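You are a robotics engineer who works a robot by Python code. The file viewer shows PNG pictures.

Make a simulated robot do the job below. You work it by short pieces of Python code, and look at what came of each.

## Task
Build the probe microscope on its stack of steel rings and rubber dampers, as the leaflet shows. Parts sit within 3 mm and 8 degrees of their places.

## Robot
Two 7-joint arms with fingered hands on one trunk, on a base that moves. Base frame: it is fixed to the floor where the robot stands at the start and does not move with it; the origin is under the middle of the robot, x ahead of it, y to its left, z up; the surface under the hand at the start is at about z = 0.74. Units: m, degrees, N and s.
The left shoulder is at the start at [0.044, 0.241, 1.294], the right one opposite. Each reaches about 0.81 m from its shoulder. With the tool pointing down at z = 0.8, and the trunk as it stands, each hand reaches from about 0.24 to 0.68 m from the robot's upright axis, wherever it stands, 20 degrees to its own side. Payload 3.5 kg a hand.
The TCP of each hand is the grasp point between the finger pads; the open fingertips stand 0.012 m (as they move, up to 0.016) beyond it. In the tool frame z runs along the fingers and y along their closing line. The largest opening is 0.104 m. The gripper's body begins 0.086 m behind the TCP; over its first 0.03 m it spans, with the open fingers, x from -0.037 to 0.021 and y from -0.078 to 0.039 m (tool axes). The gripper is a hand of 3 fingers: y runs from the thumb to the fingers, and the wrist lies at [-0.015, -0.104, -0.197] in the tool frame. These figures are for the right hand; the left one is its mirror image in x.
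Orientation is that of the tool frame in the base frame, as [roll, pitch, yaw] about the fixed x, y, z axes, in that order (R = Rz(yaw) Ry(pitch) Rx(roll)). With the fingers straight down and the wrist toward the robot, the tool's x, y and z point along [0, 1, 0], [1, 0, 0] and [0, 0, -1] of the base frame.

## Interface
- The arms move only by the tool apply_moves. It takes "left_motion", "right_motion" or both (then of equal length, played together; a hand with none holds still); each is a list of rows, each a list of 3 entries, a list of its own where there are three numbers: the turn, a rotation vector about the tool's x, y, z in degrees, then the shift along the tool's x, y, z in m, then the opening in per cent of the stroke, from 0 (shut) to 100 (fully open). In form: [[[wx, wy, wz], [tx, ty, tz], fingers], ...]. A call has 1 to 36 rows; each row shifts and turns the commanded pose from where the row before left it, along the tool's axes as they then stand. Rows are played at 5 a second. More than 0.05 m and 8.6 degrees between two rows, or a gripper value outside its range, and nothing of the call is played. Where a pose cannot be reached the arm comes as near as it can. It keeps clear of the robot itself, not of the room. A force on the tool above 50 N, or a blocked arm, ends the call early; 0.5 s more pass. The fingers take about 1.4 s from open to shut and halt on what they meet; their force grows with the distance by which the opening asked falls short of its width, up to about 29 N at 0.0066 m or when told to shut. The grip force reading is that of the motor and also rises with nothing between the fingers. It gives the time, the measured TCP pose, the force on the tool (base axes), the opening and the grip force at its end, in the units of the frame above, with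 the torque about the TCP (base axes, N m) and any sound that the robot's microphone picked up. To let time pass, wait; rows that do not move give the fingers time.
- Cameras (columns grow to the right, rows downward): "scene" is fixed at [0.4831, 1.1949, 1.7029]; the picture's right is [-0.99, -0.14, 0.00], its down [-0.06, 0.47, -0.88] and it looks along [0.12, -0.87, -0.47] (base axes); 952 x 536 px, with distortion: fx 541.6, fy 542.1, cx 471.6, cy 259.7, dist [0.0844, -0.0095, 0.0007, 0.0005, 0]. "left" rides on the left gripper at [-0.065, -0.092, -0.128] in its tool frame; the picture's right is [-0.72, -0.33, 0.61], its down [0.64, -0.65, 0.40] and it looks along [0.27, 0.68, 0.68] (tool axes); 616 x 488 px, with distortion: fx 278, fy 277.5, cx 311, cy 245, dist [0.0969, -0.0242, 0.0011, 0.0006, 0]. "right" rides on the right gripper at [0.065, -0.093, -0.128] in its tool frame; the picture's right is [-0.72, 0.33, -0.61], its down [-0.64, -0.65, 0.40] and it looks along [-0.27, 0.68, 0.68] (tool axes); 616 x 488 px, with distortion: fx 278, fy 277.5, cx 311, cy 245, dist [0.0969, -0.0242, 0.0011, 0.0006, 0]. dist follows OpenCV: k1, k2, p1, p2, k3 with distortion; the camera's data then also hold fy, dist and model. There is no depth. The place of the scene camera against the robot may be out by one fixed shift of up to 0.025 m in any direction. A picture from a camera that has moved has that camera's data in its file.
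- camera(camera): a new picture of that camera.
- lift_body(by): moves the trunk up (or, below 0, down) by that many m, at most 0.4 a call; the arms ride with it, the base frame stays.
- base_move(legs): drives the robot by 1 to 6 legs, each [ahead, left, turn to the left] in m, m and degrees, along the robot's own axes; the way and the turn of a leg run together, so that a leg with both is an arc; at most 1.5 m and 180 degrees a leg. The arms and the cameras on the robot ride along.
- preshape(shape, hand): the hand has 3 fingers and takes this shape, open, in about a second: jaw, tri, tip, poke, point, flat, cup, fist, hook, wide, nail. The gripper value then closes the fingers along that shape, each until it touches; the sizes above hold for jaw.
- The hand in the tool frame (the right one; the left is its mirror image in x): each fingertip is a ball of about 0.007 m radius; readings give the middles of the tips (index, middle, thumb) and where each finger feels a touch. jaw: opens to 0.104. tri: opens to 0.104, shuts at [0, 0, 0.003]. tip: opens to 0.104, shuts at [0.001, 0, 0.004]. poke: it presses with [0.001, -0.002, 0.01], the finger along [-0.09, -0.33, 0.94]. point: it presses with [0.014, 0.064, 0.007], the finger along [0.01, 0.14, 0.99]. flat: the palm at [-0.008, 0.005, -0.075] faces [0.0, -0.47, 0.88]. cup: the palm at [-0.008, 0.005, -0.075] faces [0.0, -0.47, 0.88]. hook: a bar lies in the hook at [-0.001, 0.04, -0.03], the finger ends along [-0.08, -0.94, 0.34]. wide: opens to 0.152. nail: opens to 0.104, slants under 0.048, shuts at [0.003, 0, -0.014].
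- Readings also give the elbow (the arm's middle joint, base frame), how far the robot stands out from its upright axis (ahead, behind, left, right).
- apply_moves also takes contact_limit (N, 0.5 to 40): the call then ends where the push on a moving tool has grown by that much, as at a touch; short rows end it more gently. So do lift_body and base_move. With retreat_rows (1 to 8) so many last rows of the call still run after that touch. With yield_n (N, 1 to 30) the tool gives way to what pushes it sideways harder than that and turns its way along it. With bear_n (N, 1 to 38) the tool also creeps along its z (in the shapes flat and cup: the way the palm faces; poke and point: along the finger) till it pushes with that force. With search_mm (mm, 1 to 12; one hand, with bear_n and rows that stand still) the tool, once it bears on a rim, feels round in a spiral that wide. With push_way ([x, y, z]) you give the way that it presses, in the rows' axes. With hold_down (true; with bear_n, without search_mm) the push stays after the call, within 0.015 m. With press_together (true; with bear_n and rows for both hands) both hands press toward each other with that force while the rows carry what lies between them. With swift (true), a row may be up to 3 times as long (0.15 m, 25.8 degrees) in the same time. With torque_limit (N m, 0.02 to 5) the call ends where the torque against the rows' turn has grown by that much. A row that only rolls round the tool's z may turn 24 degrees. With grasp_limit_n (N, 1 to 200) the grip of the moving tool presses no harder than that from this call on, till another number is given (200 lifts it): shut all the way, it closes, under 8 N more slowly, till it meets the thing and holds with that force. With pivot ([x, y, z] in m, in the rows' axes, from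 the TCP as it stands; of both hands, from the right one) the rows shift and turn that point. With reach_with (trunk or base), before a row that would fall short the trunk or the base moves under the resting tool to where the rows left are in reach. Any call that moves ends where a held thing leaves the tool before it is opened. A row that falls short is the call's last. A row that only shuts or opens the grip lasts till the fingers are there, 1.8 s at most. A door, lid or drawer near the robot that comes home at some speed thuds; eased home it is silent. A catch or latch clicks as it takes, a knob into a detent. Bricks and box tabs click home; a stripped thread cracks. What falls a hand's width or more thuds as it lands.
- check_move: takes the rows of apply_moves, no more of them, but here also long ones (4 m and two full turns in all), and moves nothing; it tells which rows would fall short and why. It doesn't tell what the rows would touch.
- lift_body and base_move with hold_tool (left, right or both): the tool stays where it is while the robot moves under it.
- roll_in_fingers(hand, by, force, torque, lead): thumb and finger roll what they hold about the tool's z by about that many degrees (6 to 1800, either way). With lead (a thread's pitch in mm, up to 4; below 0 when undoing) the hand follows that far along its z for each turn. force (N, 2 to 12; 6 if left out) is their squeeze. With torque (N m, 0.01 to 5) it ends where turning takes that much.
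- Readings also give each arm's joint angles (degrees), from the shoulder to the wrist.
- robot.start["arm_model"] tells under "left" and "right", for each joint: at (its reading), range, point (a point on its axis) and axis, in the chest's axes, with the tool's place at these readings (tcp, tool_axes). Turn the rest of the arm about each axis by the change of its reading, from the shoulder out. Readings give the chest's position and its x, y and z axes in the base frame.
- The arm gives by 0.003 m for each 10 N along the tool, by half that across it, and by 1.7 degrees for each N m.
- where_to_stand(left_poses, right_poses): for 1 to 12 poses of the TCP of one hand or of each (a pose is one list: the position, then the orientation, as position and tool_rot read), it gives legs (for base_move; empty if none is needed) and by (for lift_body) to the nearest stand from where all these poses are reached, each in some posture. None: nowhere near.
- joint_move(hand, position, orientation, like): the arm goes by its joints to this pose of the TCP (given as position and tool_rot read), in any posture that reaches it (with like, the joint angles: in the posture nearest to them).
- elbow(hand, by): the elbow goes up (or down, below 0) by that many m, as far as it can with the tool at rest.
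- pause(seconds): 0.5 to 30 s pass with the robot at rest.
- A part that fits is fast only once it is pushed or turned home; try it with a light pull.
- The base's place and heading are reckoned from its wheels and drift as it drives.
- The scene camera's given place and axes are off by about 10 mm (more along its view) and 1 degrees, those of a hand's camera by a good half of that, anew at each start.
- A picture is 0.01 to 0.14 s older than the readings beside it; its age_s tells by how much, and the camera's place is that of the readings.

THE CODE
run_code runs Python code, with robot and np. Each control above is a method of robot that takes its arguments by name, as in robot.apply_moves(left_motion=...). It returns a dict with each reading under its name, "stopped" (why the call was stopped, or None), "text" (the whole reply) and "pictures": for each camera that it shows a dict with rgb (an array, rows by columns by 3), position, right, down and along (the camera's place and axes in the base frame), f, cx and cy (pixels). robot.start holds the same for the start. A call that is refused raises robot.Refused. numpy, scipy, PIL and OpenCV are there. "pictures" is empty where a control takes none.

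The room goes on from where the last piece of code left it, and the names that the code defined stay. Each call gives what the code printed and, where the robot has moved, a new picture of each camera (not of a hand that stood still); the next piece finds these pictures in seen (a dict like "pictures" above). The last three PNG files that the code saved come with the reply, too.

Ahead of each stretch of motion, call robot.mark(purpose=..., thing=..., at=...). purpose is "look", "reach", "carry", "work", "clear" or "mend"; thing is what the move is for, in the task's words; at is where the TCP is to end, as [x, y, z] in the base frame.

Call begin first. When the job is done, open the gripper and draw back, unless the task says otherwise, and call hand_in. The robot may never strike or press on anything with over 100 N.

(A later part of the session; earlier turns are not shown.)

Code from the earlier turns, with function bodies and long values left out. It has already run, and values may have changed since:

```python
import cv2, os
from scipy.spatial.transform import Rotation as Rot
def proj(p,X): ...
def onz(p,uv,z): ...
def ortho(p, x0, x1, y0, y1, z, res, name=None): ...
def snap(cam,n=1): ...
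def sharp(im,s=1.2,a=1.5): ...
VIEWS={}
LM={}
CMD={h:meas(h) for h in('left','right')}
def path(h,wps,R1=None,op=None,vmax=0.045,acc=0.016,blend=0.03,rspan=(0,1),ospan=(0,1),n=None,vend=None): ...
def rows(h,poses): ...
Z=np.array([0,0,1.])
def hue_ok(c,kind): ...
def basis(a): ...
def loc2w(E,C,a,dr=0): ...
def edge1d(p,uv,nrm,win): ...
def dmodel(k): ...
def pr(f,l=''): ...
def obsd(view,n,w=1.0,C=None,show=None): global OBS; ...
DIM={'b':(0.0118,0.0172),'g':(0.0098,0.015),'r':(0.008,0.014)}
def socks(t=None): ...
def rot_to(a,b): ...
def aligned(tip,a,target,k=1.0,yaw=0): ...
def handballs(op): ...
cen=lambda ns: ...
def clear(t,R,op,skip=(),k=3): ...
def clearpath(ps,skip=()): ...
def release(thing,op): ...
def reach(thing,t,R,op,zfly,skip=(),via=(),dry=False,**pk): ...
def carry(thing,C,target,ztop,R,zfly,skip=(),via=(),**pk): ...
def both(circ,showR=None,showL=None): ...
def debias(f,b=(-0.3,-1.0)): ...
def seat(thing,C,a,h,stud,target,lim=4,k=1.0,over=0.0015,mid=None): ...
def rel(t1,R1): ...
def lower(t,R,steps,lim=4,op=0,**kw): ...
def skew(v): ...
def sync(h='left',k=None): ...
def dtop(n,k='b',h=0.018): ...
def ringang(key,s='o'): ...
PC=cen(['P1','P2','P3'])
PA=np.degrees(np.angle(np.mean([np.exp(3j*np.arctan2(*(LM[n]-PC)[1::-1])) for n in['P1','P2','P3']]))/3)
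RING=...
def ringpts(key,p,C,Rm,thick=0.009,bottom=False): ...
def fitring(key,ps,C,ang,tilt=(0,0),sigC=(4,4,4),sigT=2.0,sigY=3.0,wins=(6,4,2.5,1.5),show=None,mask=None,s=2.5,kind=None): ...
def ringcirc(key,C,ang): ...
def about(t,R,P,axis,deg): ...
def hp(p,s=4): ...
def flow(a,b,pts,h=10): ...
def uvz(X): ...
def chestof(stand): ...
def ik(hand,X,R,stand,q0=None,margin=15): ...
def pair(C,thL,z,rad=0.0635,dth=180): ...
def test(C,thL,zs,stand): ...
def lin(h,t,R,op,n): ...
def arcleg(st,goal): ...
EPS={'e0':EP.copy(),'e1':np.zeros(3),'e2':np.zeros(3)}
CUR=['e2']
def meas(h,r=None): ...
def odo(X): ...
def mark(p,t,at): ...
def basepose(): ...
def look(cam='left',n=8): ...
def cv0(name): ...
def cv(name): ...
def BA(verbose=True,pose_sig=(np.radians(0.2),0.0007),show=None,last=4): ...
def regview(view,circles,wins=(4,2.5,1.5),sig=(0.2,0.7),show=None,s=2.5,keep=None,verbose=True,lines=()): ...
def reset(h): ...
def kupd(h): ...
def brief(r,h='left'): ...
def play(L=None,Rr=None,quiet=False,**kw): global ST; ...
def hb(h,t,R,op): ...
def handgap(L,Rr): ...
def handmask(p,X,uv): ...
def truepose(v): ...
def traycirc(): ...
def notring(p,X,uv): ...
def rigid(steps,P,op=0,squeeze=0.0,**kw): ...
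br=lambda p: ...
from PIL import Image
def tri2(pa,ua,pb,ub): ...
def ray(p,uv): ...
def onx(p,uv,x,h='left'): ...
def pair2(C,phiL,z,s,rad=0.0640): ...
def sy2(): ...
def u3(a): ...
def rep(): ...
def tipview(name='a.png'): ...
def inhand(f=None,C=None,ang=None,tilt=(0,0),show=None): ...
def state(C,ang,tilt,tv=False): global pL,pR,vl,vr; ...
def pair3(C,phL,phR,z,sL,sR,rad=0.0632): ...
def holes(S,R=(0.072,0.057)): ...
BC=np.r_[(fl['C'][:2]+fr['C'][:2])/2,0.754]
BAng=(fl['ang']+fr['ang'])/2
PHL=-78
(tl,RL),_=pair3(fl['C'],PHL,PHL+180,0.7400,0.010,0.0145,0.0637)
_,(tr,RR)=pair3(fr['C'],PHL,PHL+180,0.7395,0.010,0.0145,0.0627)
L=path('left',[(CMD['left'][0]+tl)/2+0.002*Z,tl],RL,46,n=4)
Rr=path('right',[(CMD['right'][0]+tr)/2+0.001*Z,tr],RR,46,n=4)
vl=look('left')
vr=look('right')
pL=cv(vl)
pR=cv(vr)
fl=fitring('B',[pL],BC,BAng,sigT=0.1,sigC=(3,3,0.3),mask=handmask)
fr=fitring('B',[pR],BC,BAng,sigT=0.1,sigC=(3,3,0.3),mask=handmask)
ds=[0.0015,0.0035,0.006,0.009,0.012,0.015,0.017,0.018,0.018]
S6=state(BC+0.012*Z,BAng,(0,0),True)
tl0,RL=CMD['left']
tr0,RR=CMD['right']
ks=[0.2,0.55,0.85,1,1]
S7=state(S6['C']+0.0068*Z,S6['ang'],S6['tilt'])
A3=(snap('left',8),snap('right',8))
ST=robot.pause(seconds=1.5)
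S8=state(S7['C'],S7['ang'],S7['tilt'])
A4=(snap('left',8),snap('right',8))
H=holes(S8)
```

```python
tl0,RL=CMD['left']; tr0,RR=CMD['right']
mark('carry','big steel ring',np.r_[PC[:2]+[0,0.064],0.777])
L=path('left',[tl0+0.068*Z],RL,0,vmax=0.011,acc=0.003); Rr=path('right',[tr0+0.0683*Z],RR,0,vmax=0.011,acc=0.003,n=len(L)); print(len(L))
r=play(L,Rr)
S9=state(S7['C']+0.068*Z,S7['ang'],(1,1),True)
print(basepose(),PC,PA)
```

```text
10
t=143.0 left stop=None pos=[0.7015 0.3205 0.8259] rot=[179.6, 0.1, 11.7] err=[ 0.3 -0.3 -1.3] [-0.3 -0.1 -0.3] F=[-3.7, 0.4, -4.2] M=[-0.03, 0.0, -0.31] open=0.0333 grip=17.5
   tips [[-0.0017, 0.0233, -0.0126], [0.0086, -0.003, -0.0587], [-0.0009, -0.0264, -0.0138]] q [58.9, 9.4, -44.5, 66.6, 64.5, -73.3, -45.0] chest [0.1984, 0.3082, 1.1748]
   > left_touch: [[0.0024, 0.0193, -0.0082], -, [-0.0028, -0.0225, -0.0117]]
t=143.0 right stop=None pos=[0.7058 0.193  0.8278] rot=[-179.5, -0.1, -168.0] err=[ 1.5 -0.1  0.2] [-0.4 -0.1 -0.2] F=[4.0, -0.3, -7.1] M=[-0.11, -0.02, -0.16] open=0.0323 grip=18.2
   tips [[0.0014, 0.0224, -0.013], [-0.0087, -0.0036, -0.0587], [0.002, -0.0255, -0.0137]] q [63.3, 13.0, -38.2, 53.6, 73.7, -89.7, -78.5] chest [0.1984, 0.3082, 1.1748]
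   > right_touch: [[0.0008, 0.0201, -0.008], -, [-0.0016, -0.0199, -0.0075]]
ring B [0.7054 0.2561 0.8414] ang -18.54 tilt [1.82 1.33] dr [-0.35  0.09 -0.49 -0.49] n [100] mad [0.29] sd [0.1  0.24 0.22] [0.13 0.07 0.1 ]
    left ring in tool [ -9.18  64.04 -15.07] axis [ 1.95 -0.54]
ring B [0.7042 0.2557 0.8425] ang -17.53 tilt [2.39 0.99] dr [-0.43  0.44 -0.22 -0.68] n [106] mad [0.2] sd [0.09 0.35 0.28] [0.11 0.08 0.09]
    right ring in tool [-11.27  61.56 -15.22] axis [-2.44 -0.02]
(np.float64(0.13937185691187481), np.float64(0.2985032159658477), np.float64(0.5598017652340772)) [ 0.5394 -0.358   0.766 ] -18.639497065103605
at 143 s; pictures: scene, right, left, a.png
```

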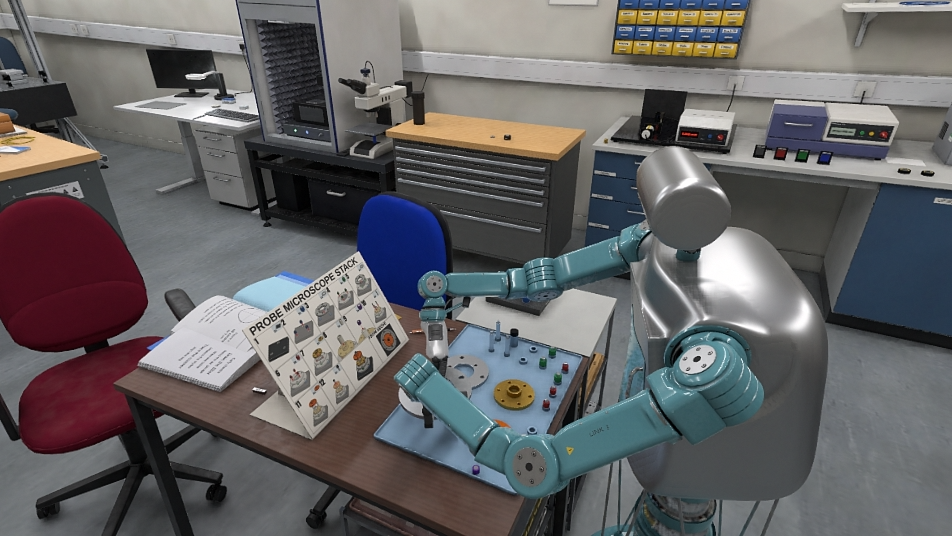

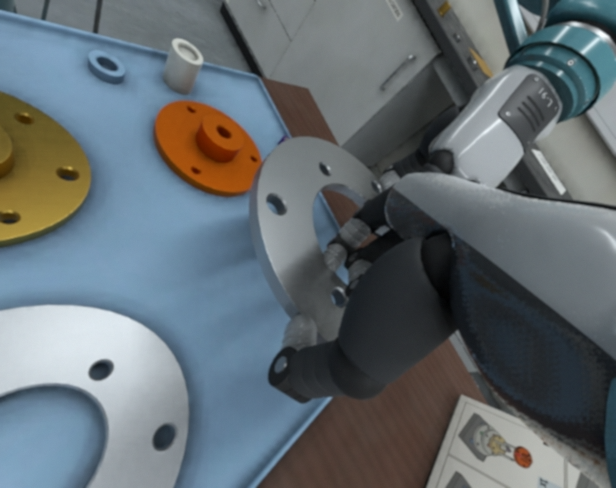

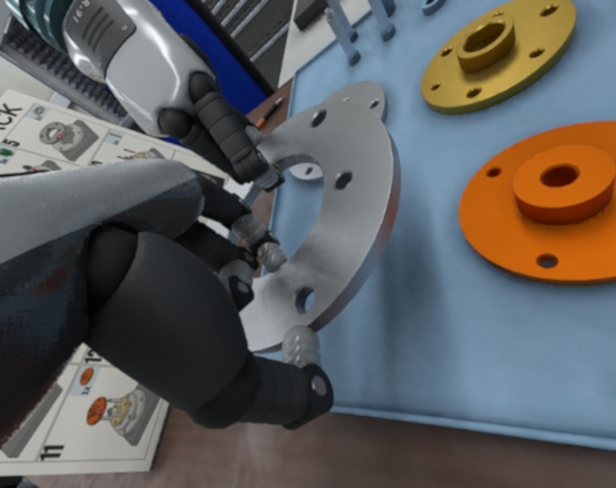

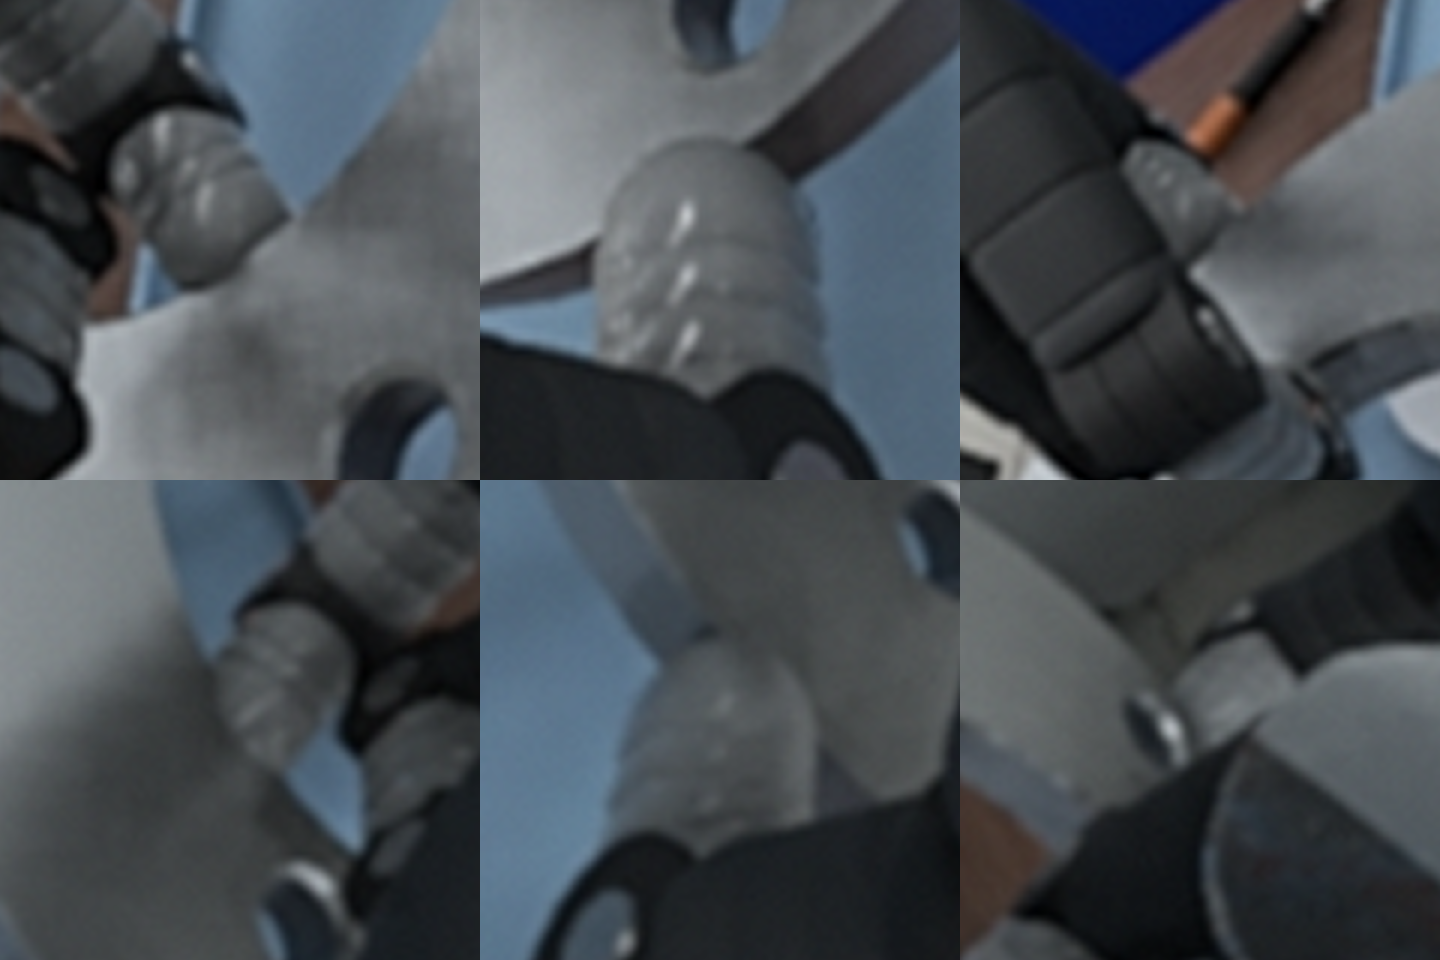

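```python
bp=basepose(); leg=arcleg(bp,(-0.038,-0.3077,-0.05)); print(leg)
IHB={h:S9['ih'][h][:2] for h in('left','right')}
ST=robot.base_move(legs=[leg]); print(ST['stopped']); brief(ST,'left'); brief(ST,'right')
EPS['e3']=np.array(EPS['e2']).copy(); CUR[0]='e3'; reset('left'); reset('right')
print(basepose(),EPS)
t,R=meas('left'); Cg=t+R@IHB['left'][0]
S10=state(Cg,-18.6,(2,1),True)
```

```text
[-0.18006785563100777, -0.6054109743811045, -0.6098017652340773]
None
t=146.8 left stop=None pos=[ 0.514  -0.2969  0.8253] rot=[179.7, 0.0, 11.3] err=[-187.3 -617.7   -1.5] [-0.2 -0.2 -0.7] F=[-4.4, 0.8, -4.1] M=[-0.01, 0.01, -0.37] open=0.0337 grip=17.6
   tips [[-0.0017, 0.0233, -0.0126], [0.0086, -0.003, -0.0587], [-0.0009, -0.0264, -0.0138]] q [59.0, 9.4, -44.5, 66.6, 64.6, -73.4, -45.1] chest [0.0119, -0.3089, 1.1752]
   > left_touch: [[0.0021, 0.0187, -0.0083], -, [-0.003, -0.0214, -0.0118]]
t=146.8 right stop=None pos=[ 0.5169 -0.4247  0.828 ] rot=[-179.7, -0.1, -168.3] err=[-187.9 -617.9    0.3] [-0.1 -0.  -0.5] F=[4.0, 0.0, -7.0] M=[-0.14, -0.01, -0.15] open=0.0323 grip=18.1
   tips [[0.0014, 0.0224, -0.013], [-0.0087, -0.0036, -0.0587], [0.002, -0.0255, -0.0137]] q [63.4, 13.0, -38.2, 53.6, 73.7, -89.7, -78.5] chest [0.0119, -0.3089, 1.1752]
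   > right_touch: [[0.0011, 0.0199, -0.0077], -, [-0.0019, -0.0212, -0.0074]]
(np.float64(-0.04733048591011159), np.float64(-0.3152417760176156), np.float64(0.35980176523407725)) {'e0': array([-0.0001, -0.0001,  0.0001]), 'e1': array([0., 0., 0.]), 'e2': array([-0.0024, -0.0087, -0.0024]), 'e3': array([-0.0024, -0.0087, -0.0024])}
ring B [ 0.516  -0.3607  0.8427] ang -17.99 tilt [2.08 1.24] dr [-0.64 -0.04 -0.09 -0.36] n [103] mad [0.19] sd [0.11 0.26 0.24] [0.11 0.07 0.1 ]
    left ring in tool [-10.37  63.08 -17.08] axis [ 2.28 -0.51]
ring B [ 0.518  -0.3622  0.8428] ang -18.1 tilt [2.16 1.33] dr [-0.17  0.55  0.38 -0.03] n [95] mad [0.15] sd [0.07 0.4  0.29] [0.11 0.08 0.08]
    right ring in tool [-13.56  60.95 -15.12] axis [-2.28  0.57]
at 147 s; pictures: scene, right, left, a.png
```

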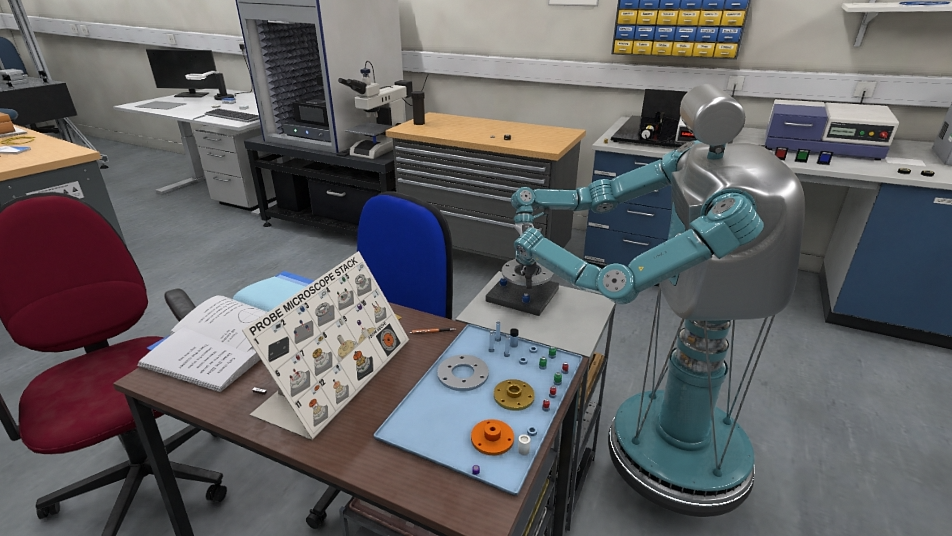

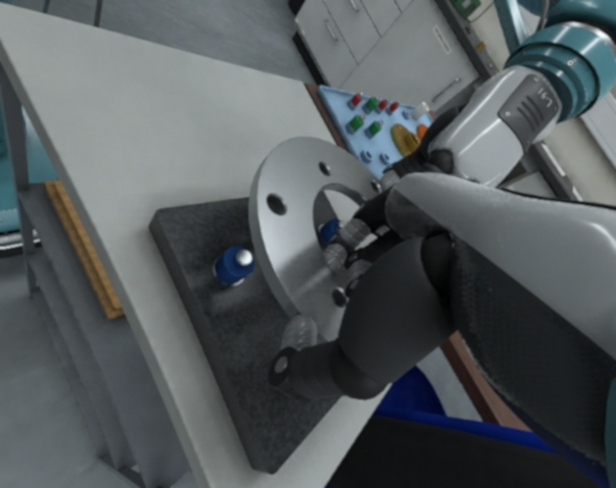

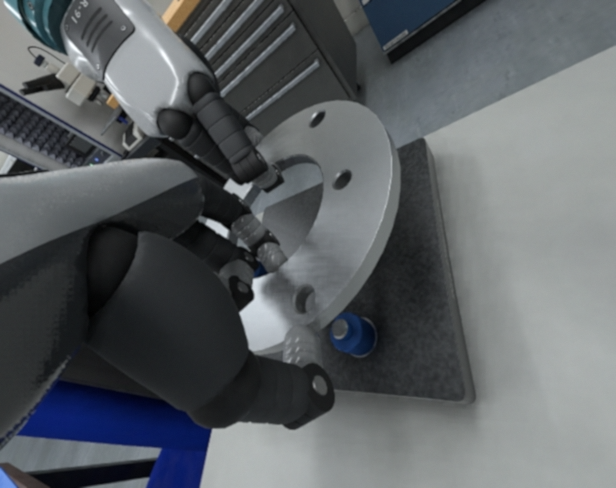

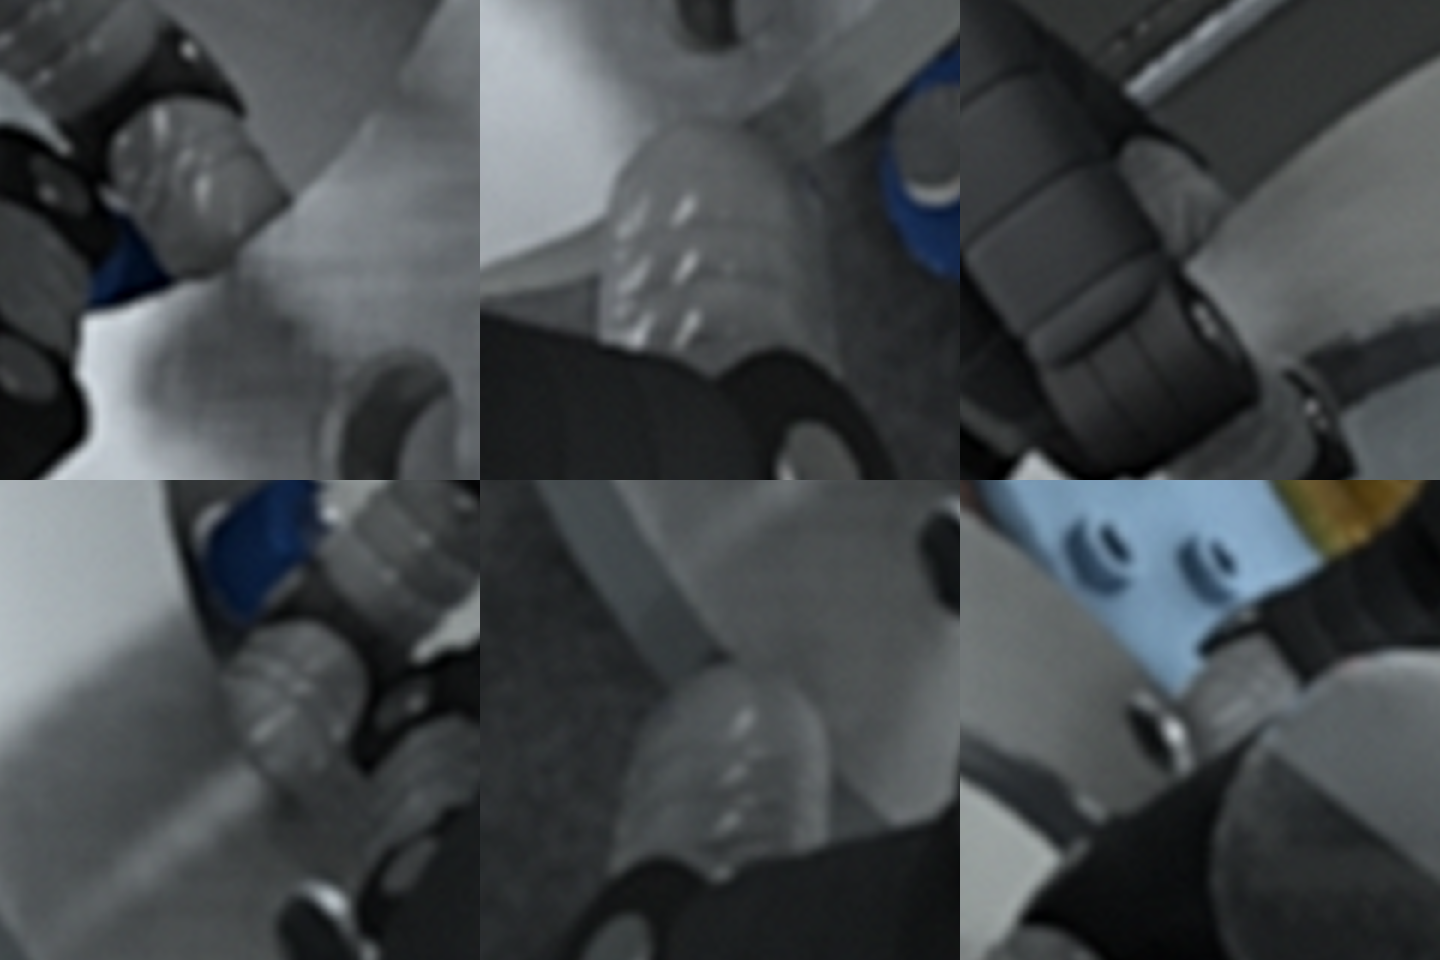

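```python
print(DIM, RING)
names=['left1','left2','left3','left7','left12','left20','left22','right4','right8']
ims=[]
for n in names:
    p=cv(n); im=ortho(p,0.38,0.70,-0.52,-0.20,0.7646,0.0008); im=np.array(im); im=np.clip(im.astype(float)*1.4,0,255).astype(np.uint8); cv2.putText(im,n,(5,20),0,0.6,(255,255,0),1); ims.append(im); print(n,VIEWS[n]['ep'],p['position'])
Image.fromarray(np.vstack([np.hstack(ims[i:i+3]) for i in(0,3,6)])).save('a.png')
```

```text
{'b': (0.0118, 0.0172), 'g': (0.0098, 0.015), 'r': (0.008, 0.014)} {'B': {'ro': 0.085, 'ri': 0.044, 'Ro': 0.072, 'Ri': 0.057, 'ho': 0.0065, 'hi': 0.0057}, 'S': {'ro': 0.069, 'ri': 0.0295, 'Ro': 0.057, 'Ri': 0.041, 'ho': 0.0059, 'hi': 0.005}, 'Y': {'ro': 0.052, 'ri': None, 'Ro': 0.0412, 'Ri': 0.04, 'ho': 0.005, 'hi': 0.004}}
left1 e1 [ 0.263  -0.3094  1.1424]
left2 e1 [ 0.2627 -0.308   1.024 ]
left3 e1 [ 0.3902 -0.0135  0.9642]
left7 e1 [ 0.5049 -0.3411  0.9035]
left12 e1 [ 0.3881 -0.3561  0.9069]
left20 e1 [ 0.4208 -0.2535  0.9064]
left22 e1 [ 0.4243 -0.2555  0.8979]
right4 e1 [ 0.3275 -0.559   0.9576]
right8 e1 [ 0.3281 -0.5583  0.9566]
at 147 s; pictures: a.png
```

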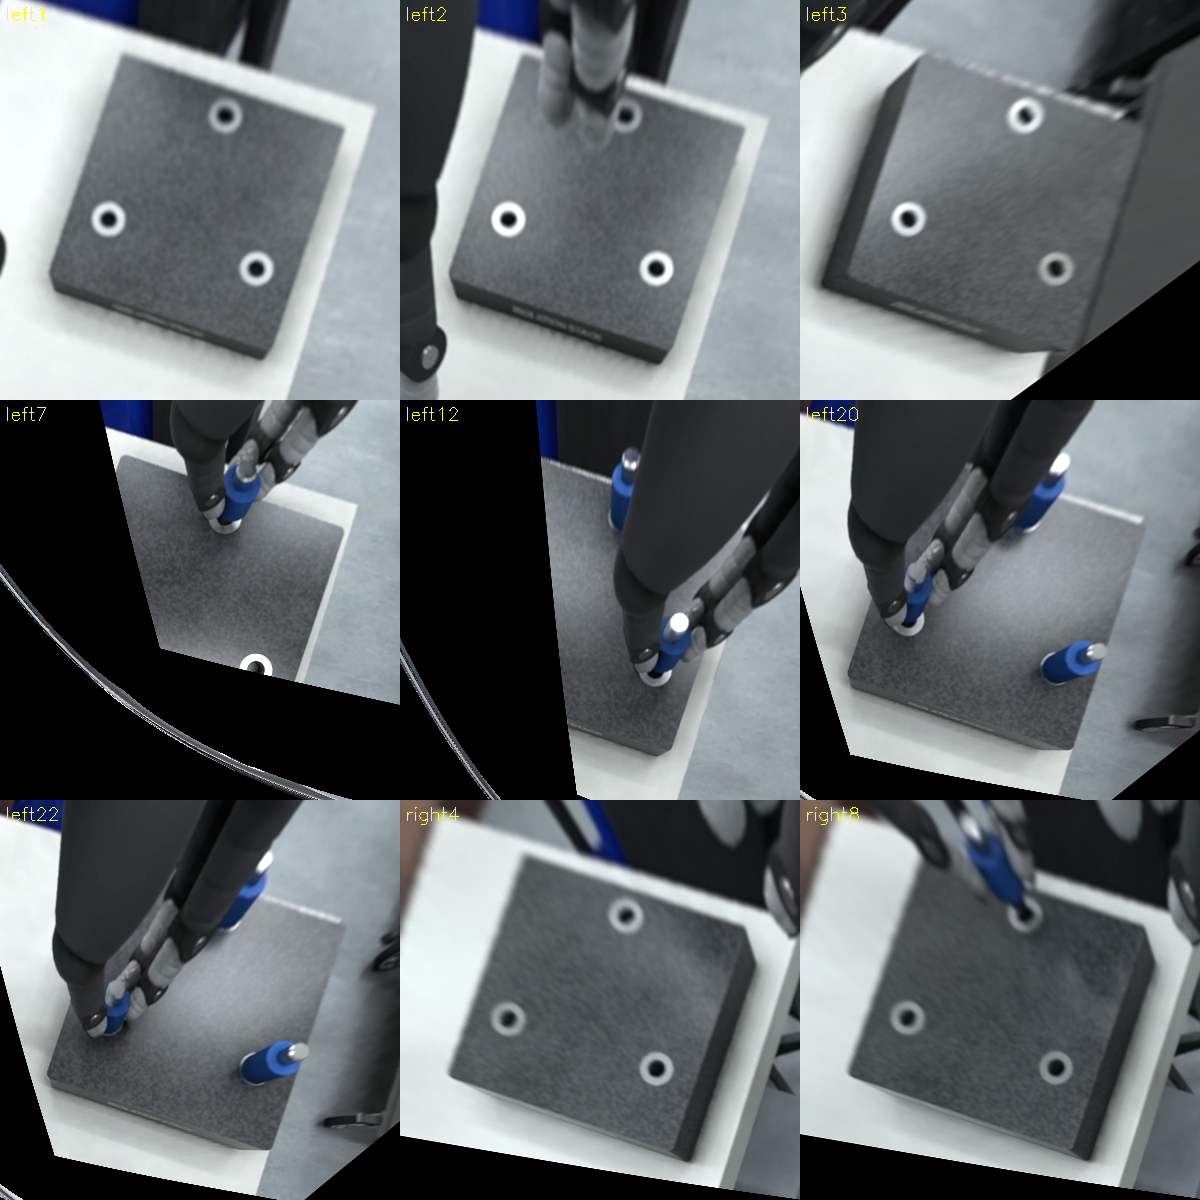

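```python
PC=np.mean([LM[k] for k in('P1','P2','P3')],0); PA=np.mean([(np.degrees(np.arctan2(*(LM[k]-PC)[1::-1]))-a+180)%360-180 for k,a in(('P1',120),('P2',240),('P3',0))]); print(PC,PA,[np.linalg.norm(LM[k]-PC) for k in('P1','P2','P3')])
def side(k,a,z,span=0.085):
    n=u3(PA+90*k); t=u3(PA+90*k+90); c=np.r_[PC[:2],z]+a*n; return c-span*t,c+span*t
for nme in ['left1','left2','left3','left7','left20','left22','right4','right8']:
    p=cv(nme); s=nme
    for k in range(4):
        n=u3(PA+90*k); front=(p['position']-PC)@n>0.0925
        z=0.7446 if front else PC[2]
        A,B=side(k,0.0925,z); X=A+(B-A)*np.linspace(0,1,40)[:,None]; uv=proj(p,X); t=proj(p,X+(B-A)*1e-3)-uv; t/=np.linalg.norm(t,axis=1)[:,None]; nr=np.c_[-t[:,1],t[:,0]]; g=((proj(p,X+n*1e-3)-uv)*nr).sum(1); nr*=np.sign(g)[:,None]
        off,ok,ci,co=edge1d(p,uv,nr,4); ok&=(co.mean(1)-ci.mean(1)>25)
        if ok.sum()>8:
            d=92.5+off[ok]/np.abs(g[ok]); sl=np.polyfit(np.linspace(-85,85,40)[ok],d,1)
            s+=f' | {k}{"b" if front else "t"} {np.median(d):.1f} n{ok.sum()} sl{np.degrees(sl[0]):.1f}'
    print(s)
```

```text
[ 0.5394 -0.3572  0.7646] -18.554177703361887 [np.float64(0.0721782656978403), np.float64(0.07204649217713308), np.float64(0.07218312690423179)]
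left1 | 0t 94.0 n40 sl-0.0 | 1t 94.7 n40 sl-0.1 | 2b 95.9 n40 sl-0.0 | 3t 94.6 n40 sl-0.2
left2 | 0t 93.9 n31 sl-3.4 | 1t 94.9 n40 sl-0.1 | 2b 96.3 n39 sl-0.1 | 3t 94.9 n30 sl-0.1
left3 | 1b 96.6 n40 sl0.0 | 2b 96.9 n37 sl0.2
left7 | 0t 93.1 n27 sl-0.1 | 3t 94.4 n26 sl0.0
left20 | 0t 94.5 n19 sl-3.2 | 3t 94.9 n26 sl-0.1
left22 | 0t 94.3 n18 sl-2.0 | 3t 94.5 n26 sl0.1
right4 | 0t 93.9 n40 sl-0.2 | 1t 93.8 n40 sl0.5 | 2b 91.0 n21 sl0.1 | 3b 96.9 n26 sl0.2
right8 | 0t 94.6 n21 sl-0.3 | 1t 94.6 n40 sl0.4 | 2b 90.2 n24 sl0.1 | 3b 96.1 n37 sl0.1
at 147 s; pictures: none, as the robot has not moved
```

```python
def plines(p,w=0.6):
    out=[]
    for k in range(4):
        n=u3(PA+90*k); front=(p['position']-PC)@n>0.095
        out.append((*side(k,0.095 if front else 0.0945,0.7426 if front else PC[2],0.09),w*(0.5 if front else 1)))
    return out
vl=look('left'); vr=look('right'); pL=cv(vl); pR=cv(vr)
X1=onz(pL,[(339,327)],0.7886)[0]; X2=onz(pR,[(244,258)],0.7886)[0]; print(X1-LM['P1'],X2-LM['P2'])
a=np.arctan2(*(LM['P1']-LM['P2'])[1::-1])-np.arctan2(*(X1-X2)[1::-1]); print(np.degrees(a))
d=(LM['P1']+LM['P2']-X1-X2)/2
EPS['e3']=EPS['e2']+np.array([d[0],d[1],0]); pL=cv(vl); pR=cv(vr)
def overlay(p,name,s=2.5,circ=()):
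    im=cv2.resize(sharp(p['rgb'],1.2,0.6),None,fx=s,fy=s,interpolation=cv2.INTER_CUBIC); im=np.clip(im*1.3,0,255).astype(np.uint8); P=[]
    for A,B,w in plines(p): P+=list(A+(B-A)*np.linspace(0,1,30)[:,None])
    for c in circ: P+=[c[0]+c[1]*u3(t) for t in range(0,360,15)]
    for q in proj(p,np.array(P)):
        if np.abs(q).max()<3000: cv2.circle(im,tuple(int(round(k)) for k in (q+.5)*s-.5),1,(255,255,0),-1)
    Image.fromarray(im).save(name)
circ=[(LM[k]+0.024*Z,0.0055) for k in('P1','P2','P3')]+[(LM[k]+0.018*Z,0.0118) for k in('P1','P2','P3')]+[(LM[k],0.0135) for k in('P1','P2','P3')]
overlay(pL,'a.png',circ=circ); overlay(pR,'b.png',circ=circ)
```

```text
[-0.0097 -0.0078  0.024 ] [-0.0088 -0.0073  0.024 ]
-0.3566364441408835
at 147 s; pictures: a.png, b.png
```

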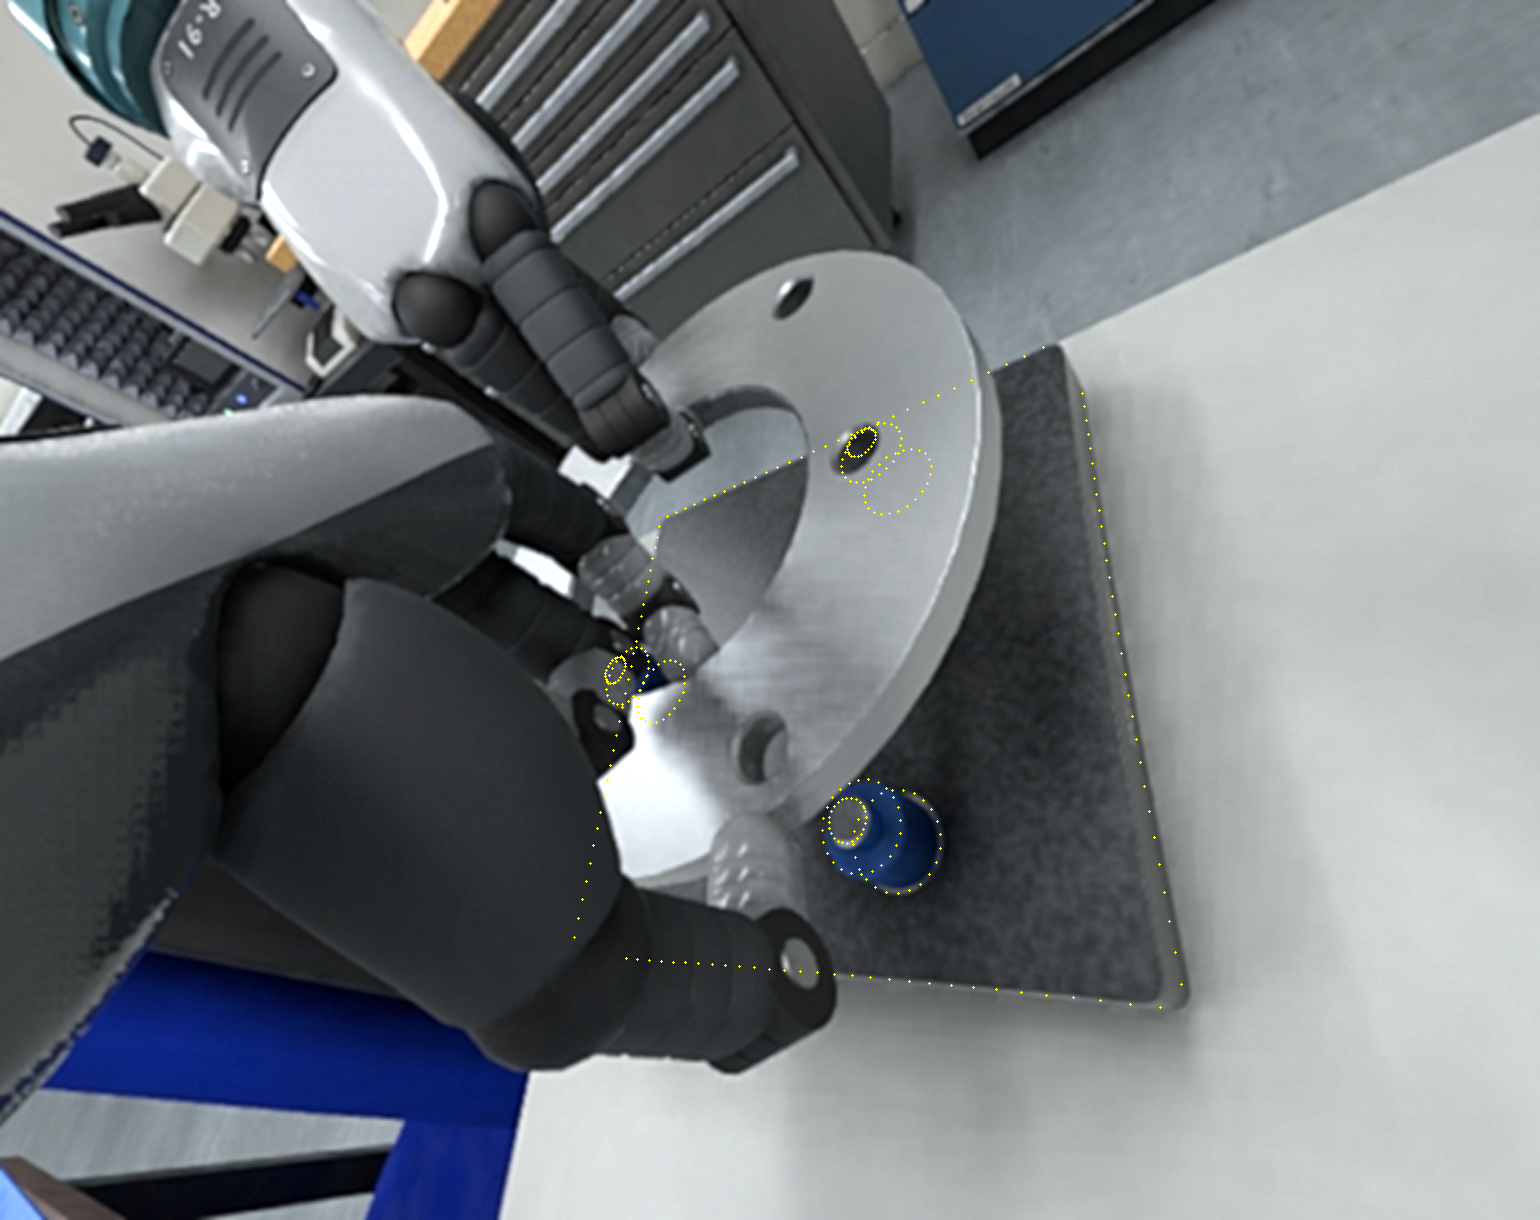

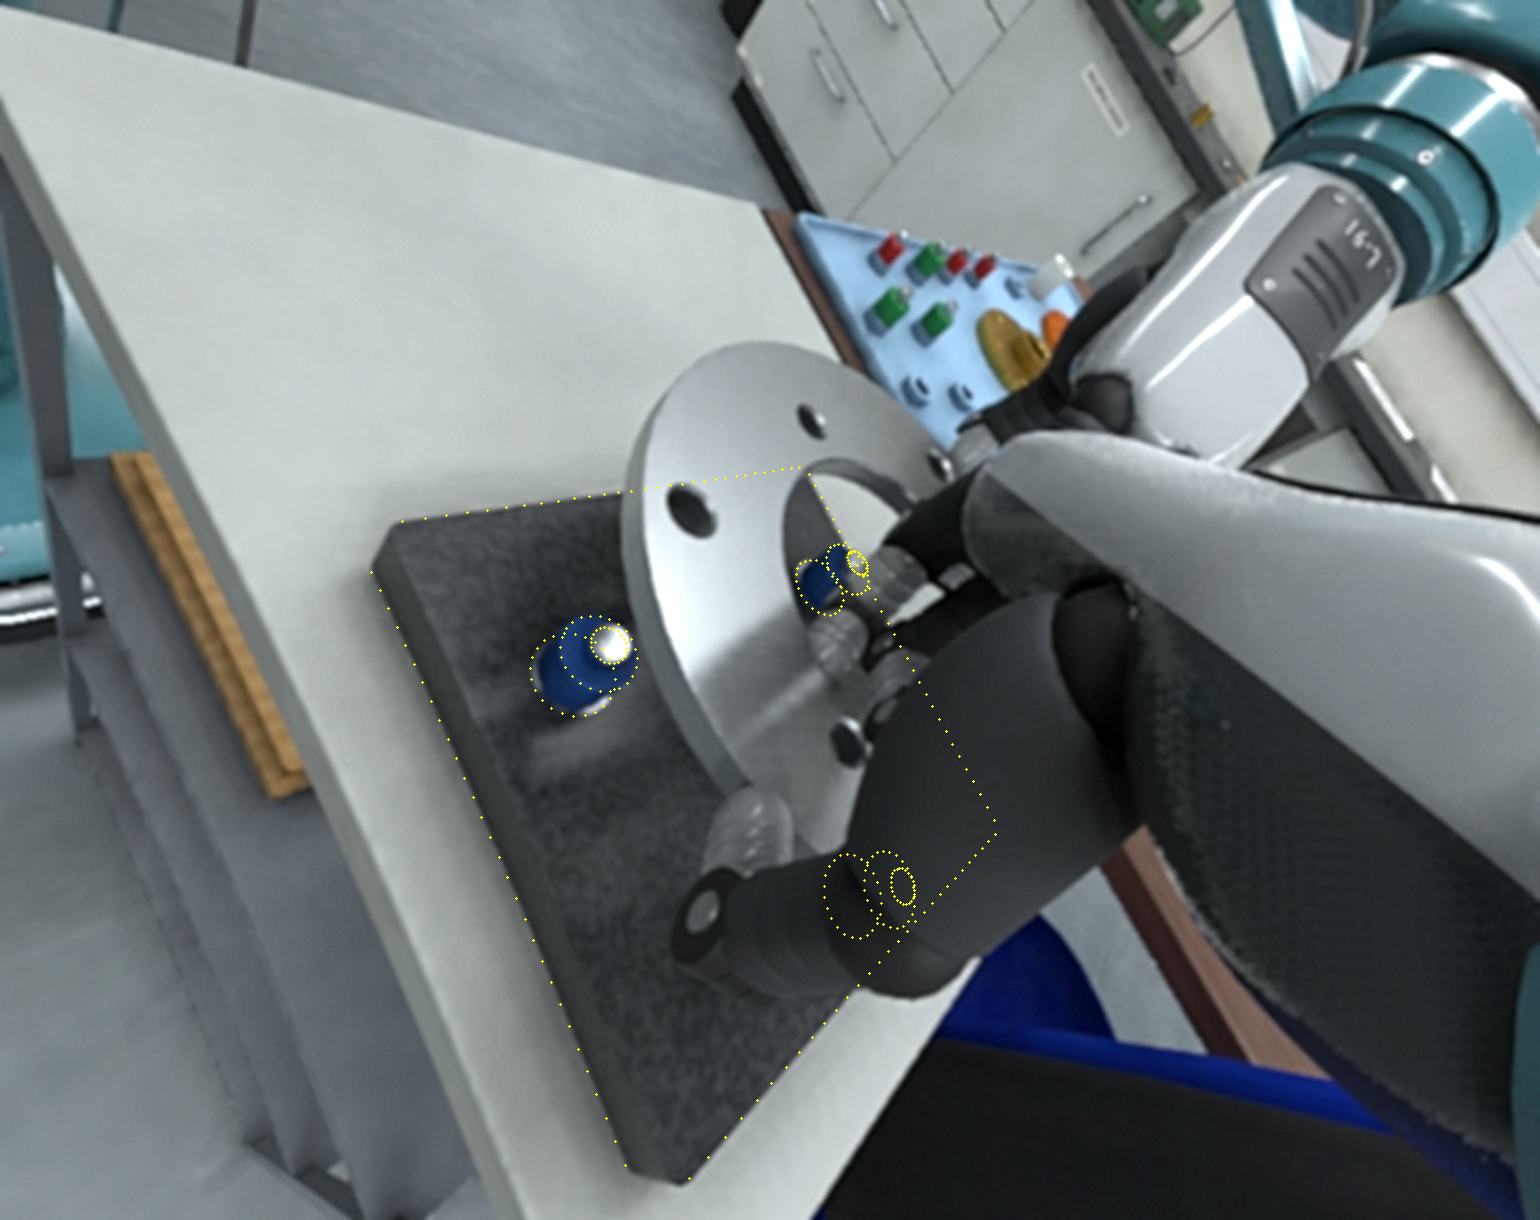

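```python
def ringmask(S,key,mg=0.002):
    G=RING[key]; a=np.r_[np.radians(S['tilt']),1]; a/=np.linalg.norm(a)
    def m(p,X,uv):
        ok=handmask(p,X,uv); d=X-p['position']
        for dz in(0,0.0045,0.009):
            C=S['C']-a*dz; s=((C-p['position'])@a)/(d@a); r=np.linalg.norm(p['position']+d*s[:,None]-C,axis=1)
            ok&=~((s<1)&(s>0)&(r<G['ro']+mg)&(r>(G['ri'] or 0)-mg))
        return ok
    return m
def bluecirc(h):
    k='P1' if h=='left' else 'P2'
    return [(LM[k]+0.018*Z,0.0118,0,0.7,(100,260)),(LM[k]+0.0008*Z,0.0118,0,0.7,(-80,80))]
def regplate(S,key='B',circ=bluecirc,show=True,sig=(0.25,1.0)):
    global pL,pR
    m=ringmask(S,key)
    pL=regview(vl,circ('left'),lines=plines(cv(vl)),keep=m,sig=sig,show='a.png' if show else None)
    pR=regview(vr,circ('right'),lines=plines(cv(vr)),keep=m,sig=sig,show='b.png' if show else None)
Sg=dict(C=S10['C']+np.r_[d[:2],0],tilt=S10['tilt'],ang=S10['ang'])
regplate(Sg)
f=fitring('B',[pL,pR],Sg['C'],Sg['ang'],Sg['tilt'],mask=handmask,show='c.png')
for v in(vl,vr):
    h=VIEWS[v]['cam']; t,R=truepose(v); t0,R0=meas(h); print(h,((t-t0)*1e3).round(2),np.degrees(Rot.from_matrix(R@R0.T).as_rotvec()).round(2))
fl=fitring('B',[pL],f['C'],f['ang'],f['tilt'],sigC=(3,3,0.5),mask=handmask); fr=fitring('B',[pR],f['C'],f['ang'],f['tilt'],sigC=(3,3,0.5),mask=handmask)
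```

```text
reg left79 [-0.06  0.11 -0.13] [-0.4 -0.   0.9] n [2, 14, 0, 8, 30, 7] mad 0.18
reg right80 [-0.08 -0.11 -0.17] [-0.5  0.6  0. ] n [12, 13, 12, 5, 12, 30] mad 0.14
ring B [ 0.5266 -0.3543  0.8421] ang -17.97 tilt [2.09 1.33] dr [-0.12 -0.11 -0.07 -0.33] n [98, 100] mad [0.22, 0.51] sd [0.06 0.05 0.07] [0.08 0.04 0.06]
left [ 0.83 -0.89 -0.14] [-0.05 -0.15 -0.09]
right [ 0.06 -0.24 -0.33] [ 0.16  0.11 -0.11]
ring B [ 0.5261 -0.3545  0.8422] ang -18.23 tilt [1.94 1.37] dr [-0.5  -0.08 -0.17 -0.45] n [99] mad [0.18] sd [0.11 0.26 0.22] [0.1  0.07 0.1 ]
ring B [ 0.5274 -0.3547  0.8424] ang -18.06 tilt [2.3  1.08] dr [-0.19  0.48  0.2  -0.11] n [99] mad [0.17] sd [0.07 0.36 0.26] [0.11 0.08 0.1 ]
at 147 s; pictures: a.png, b.png, c.png
```

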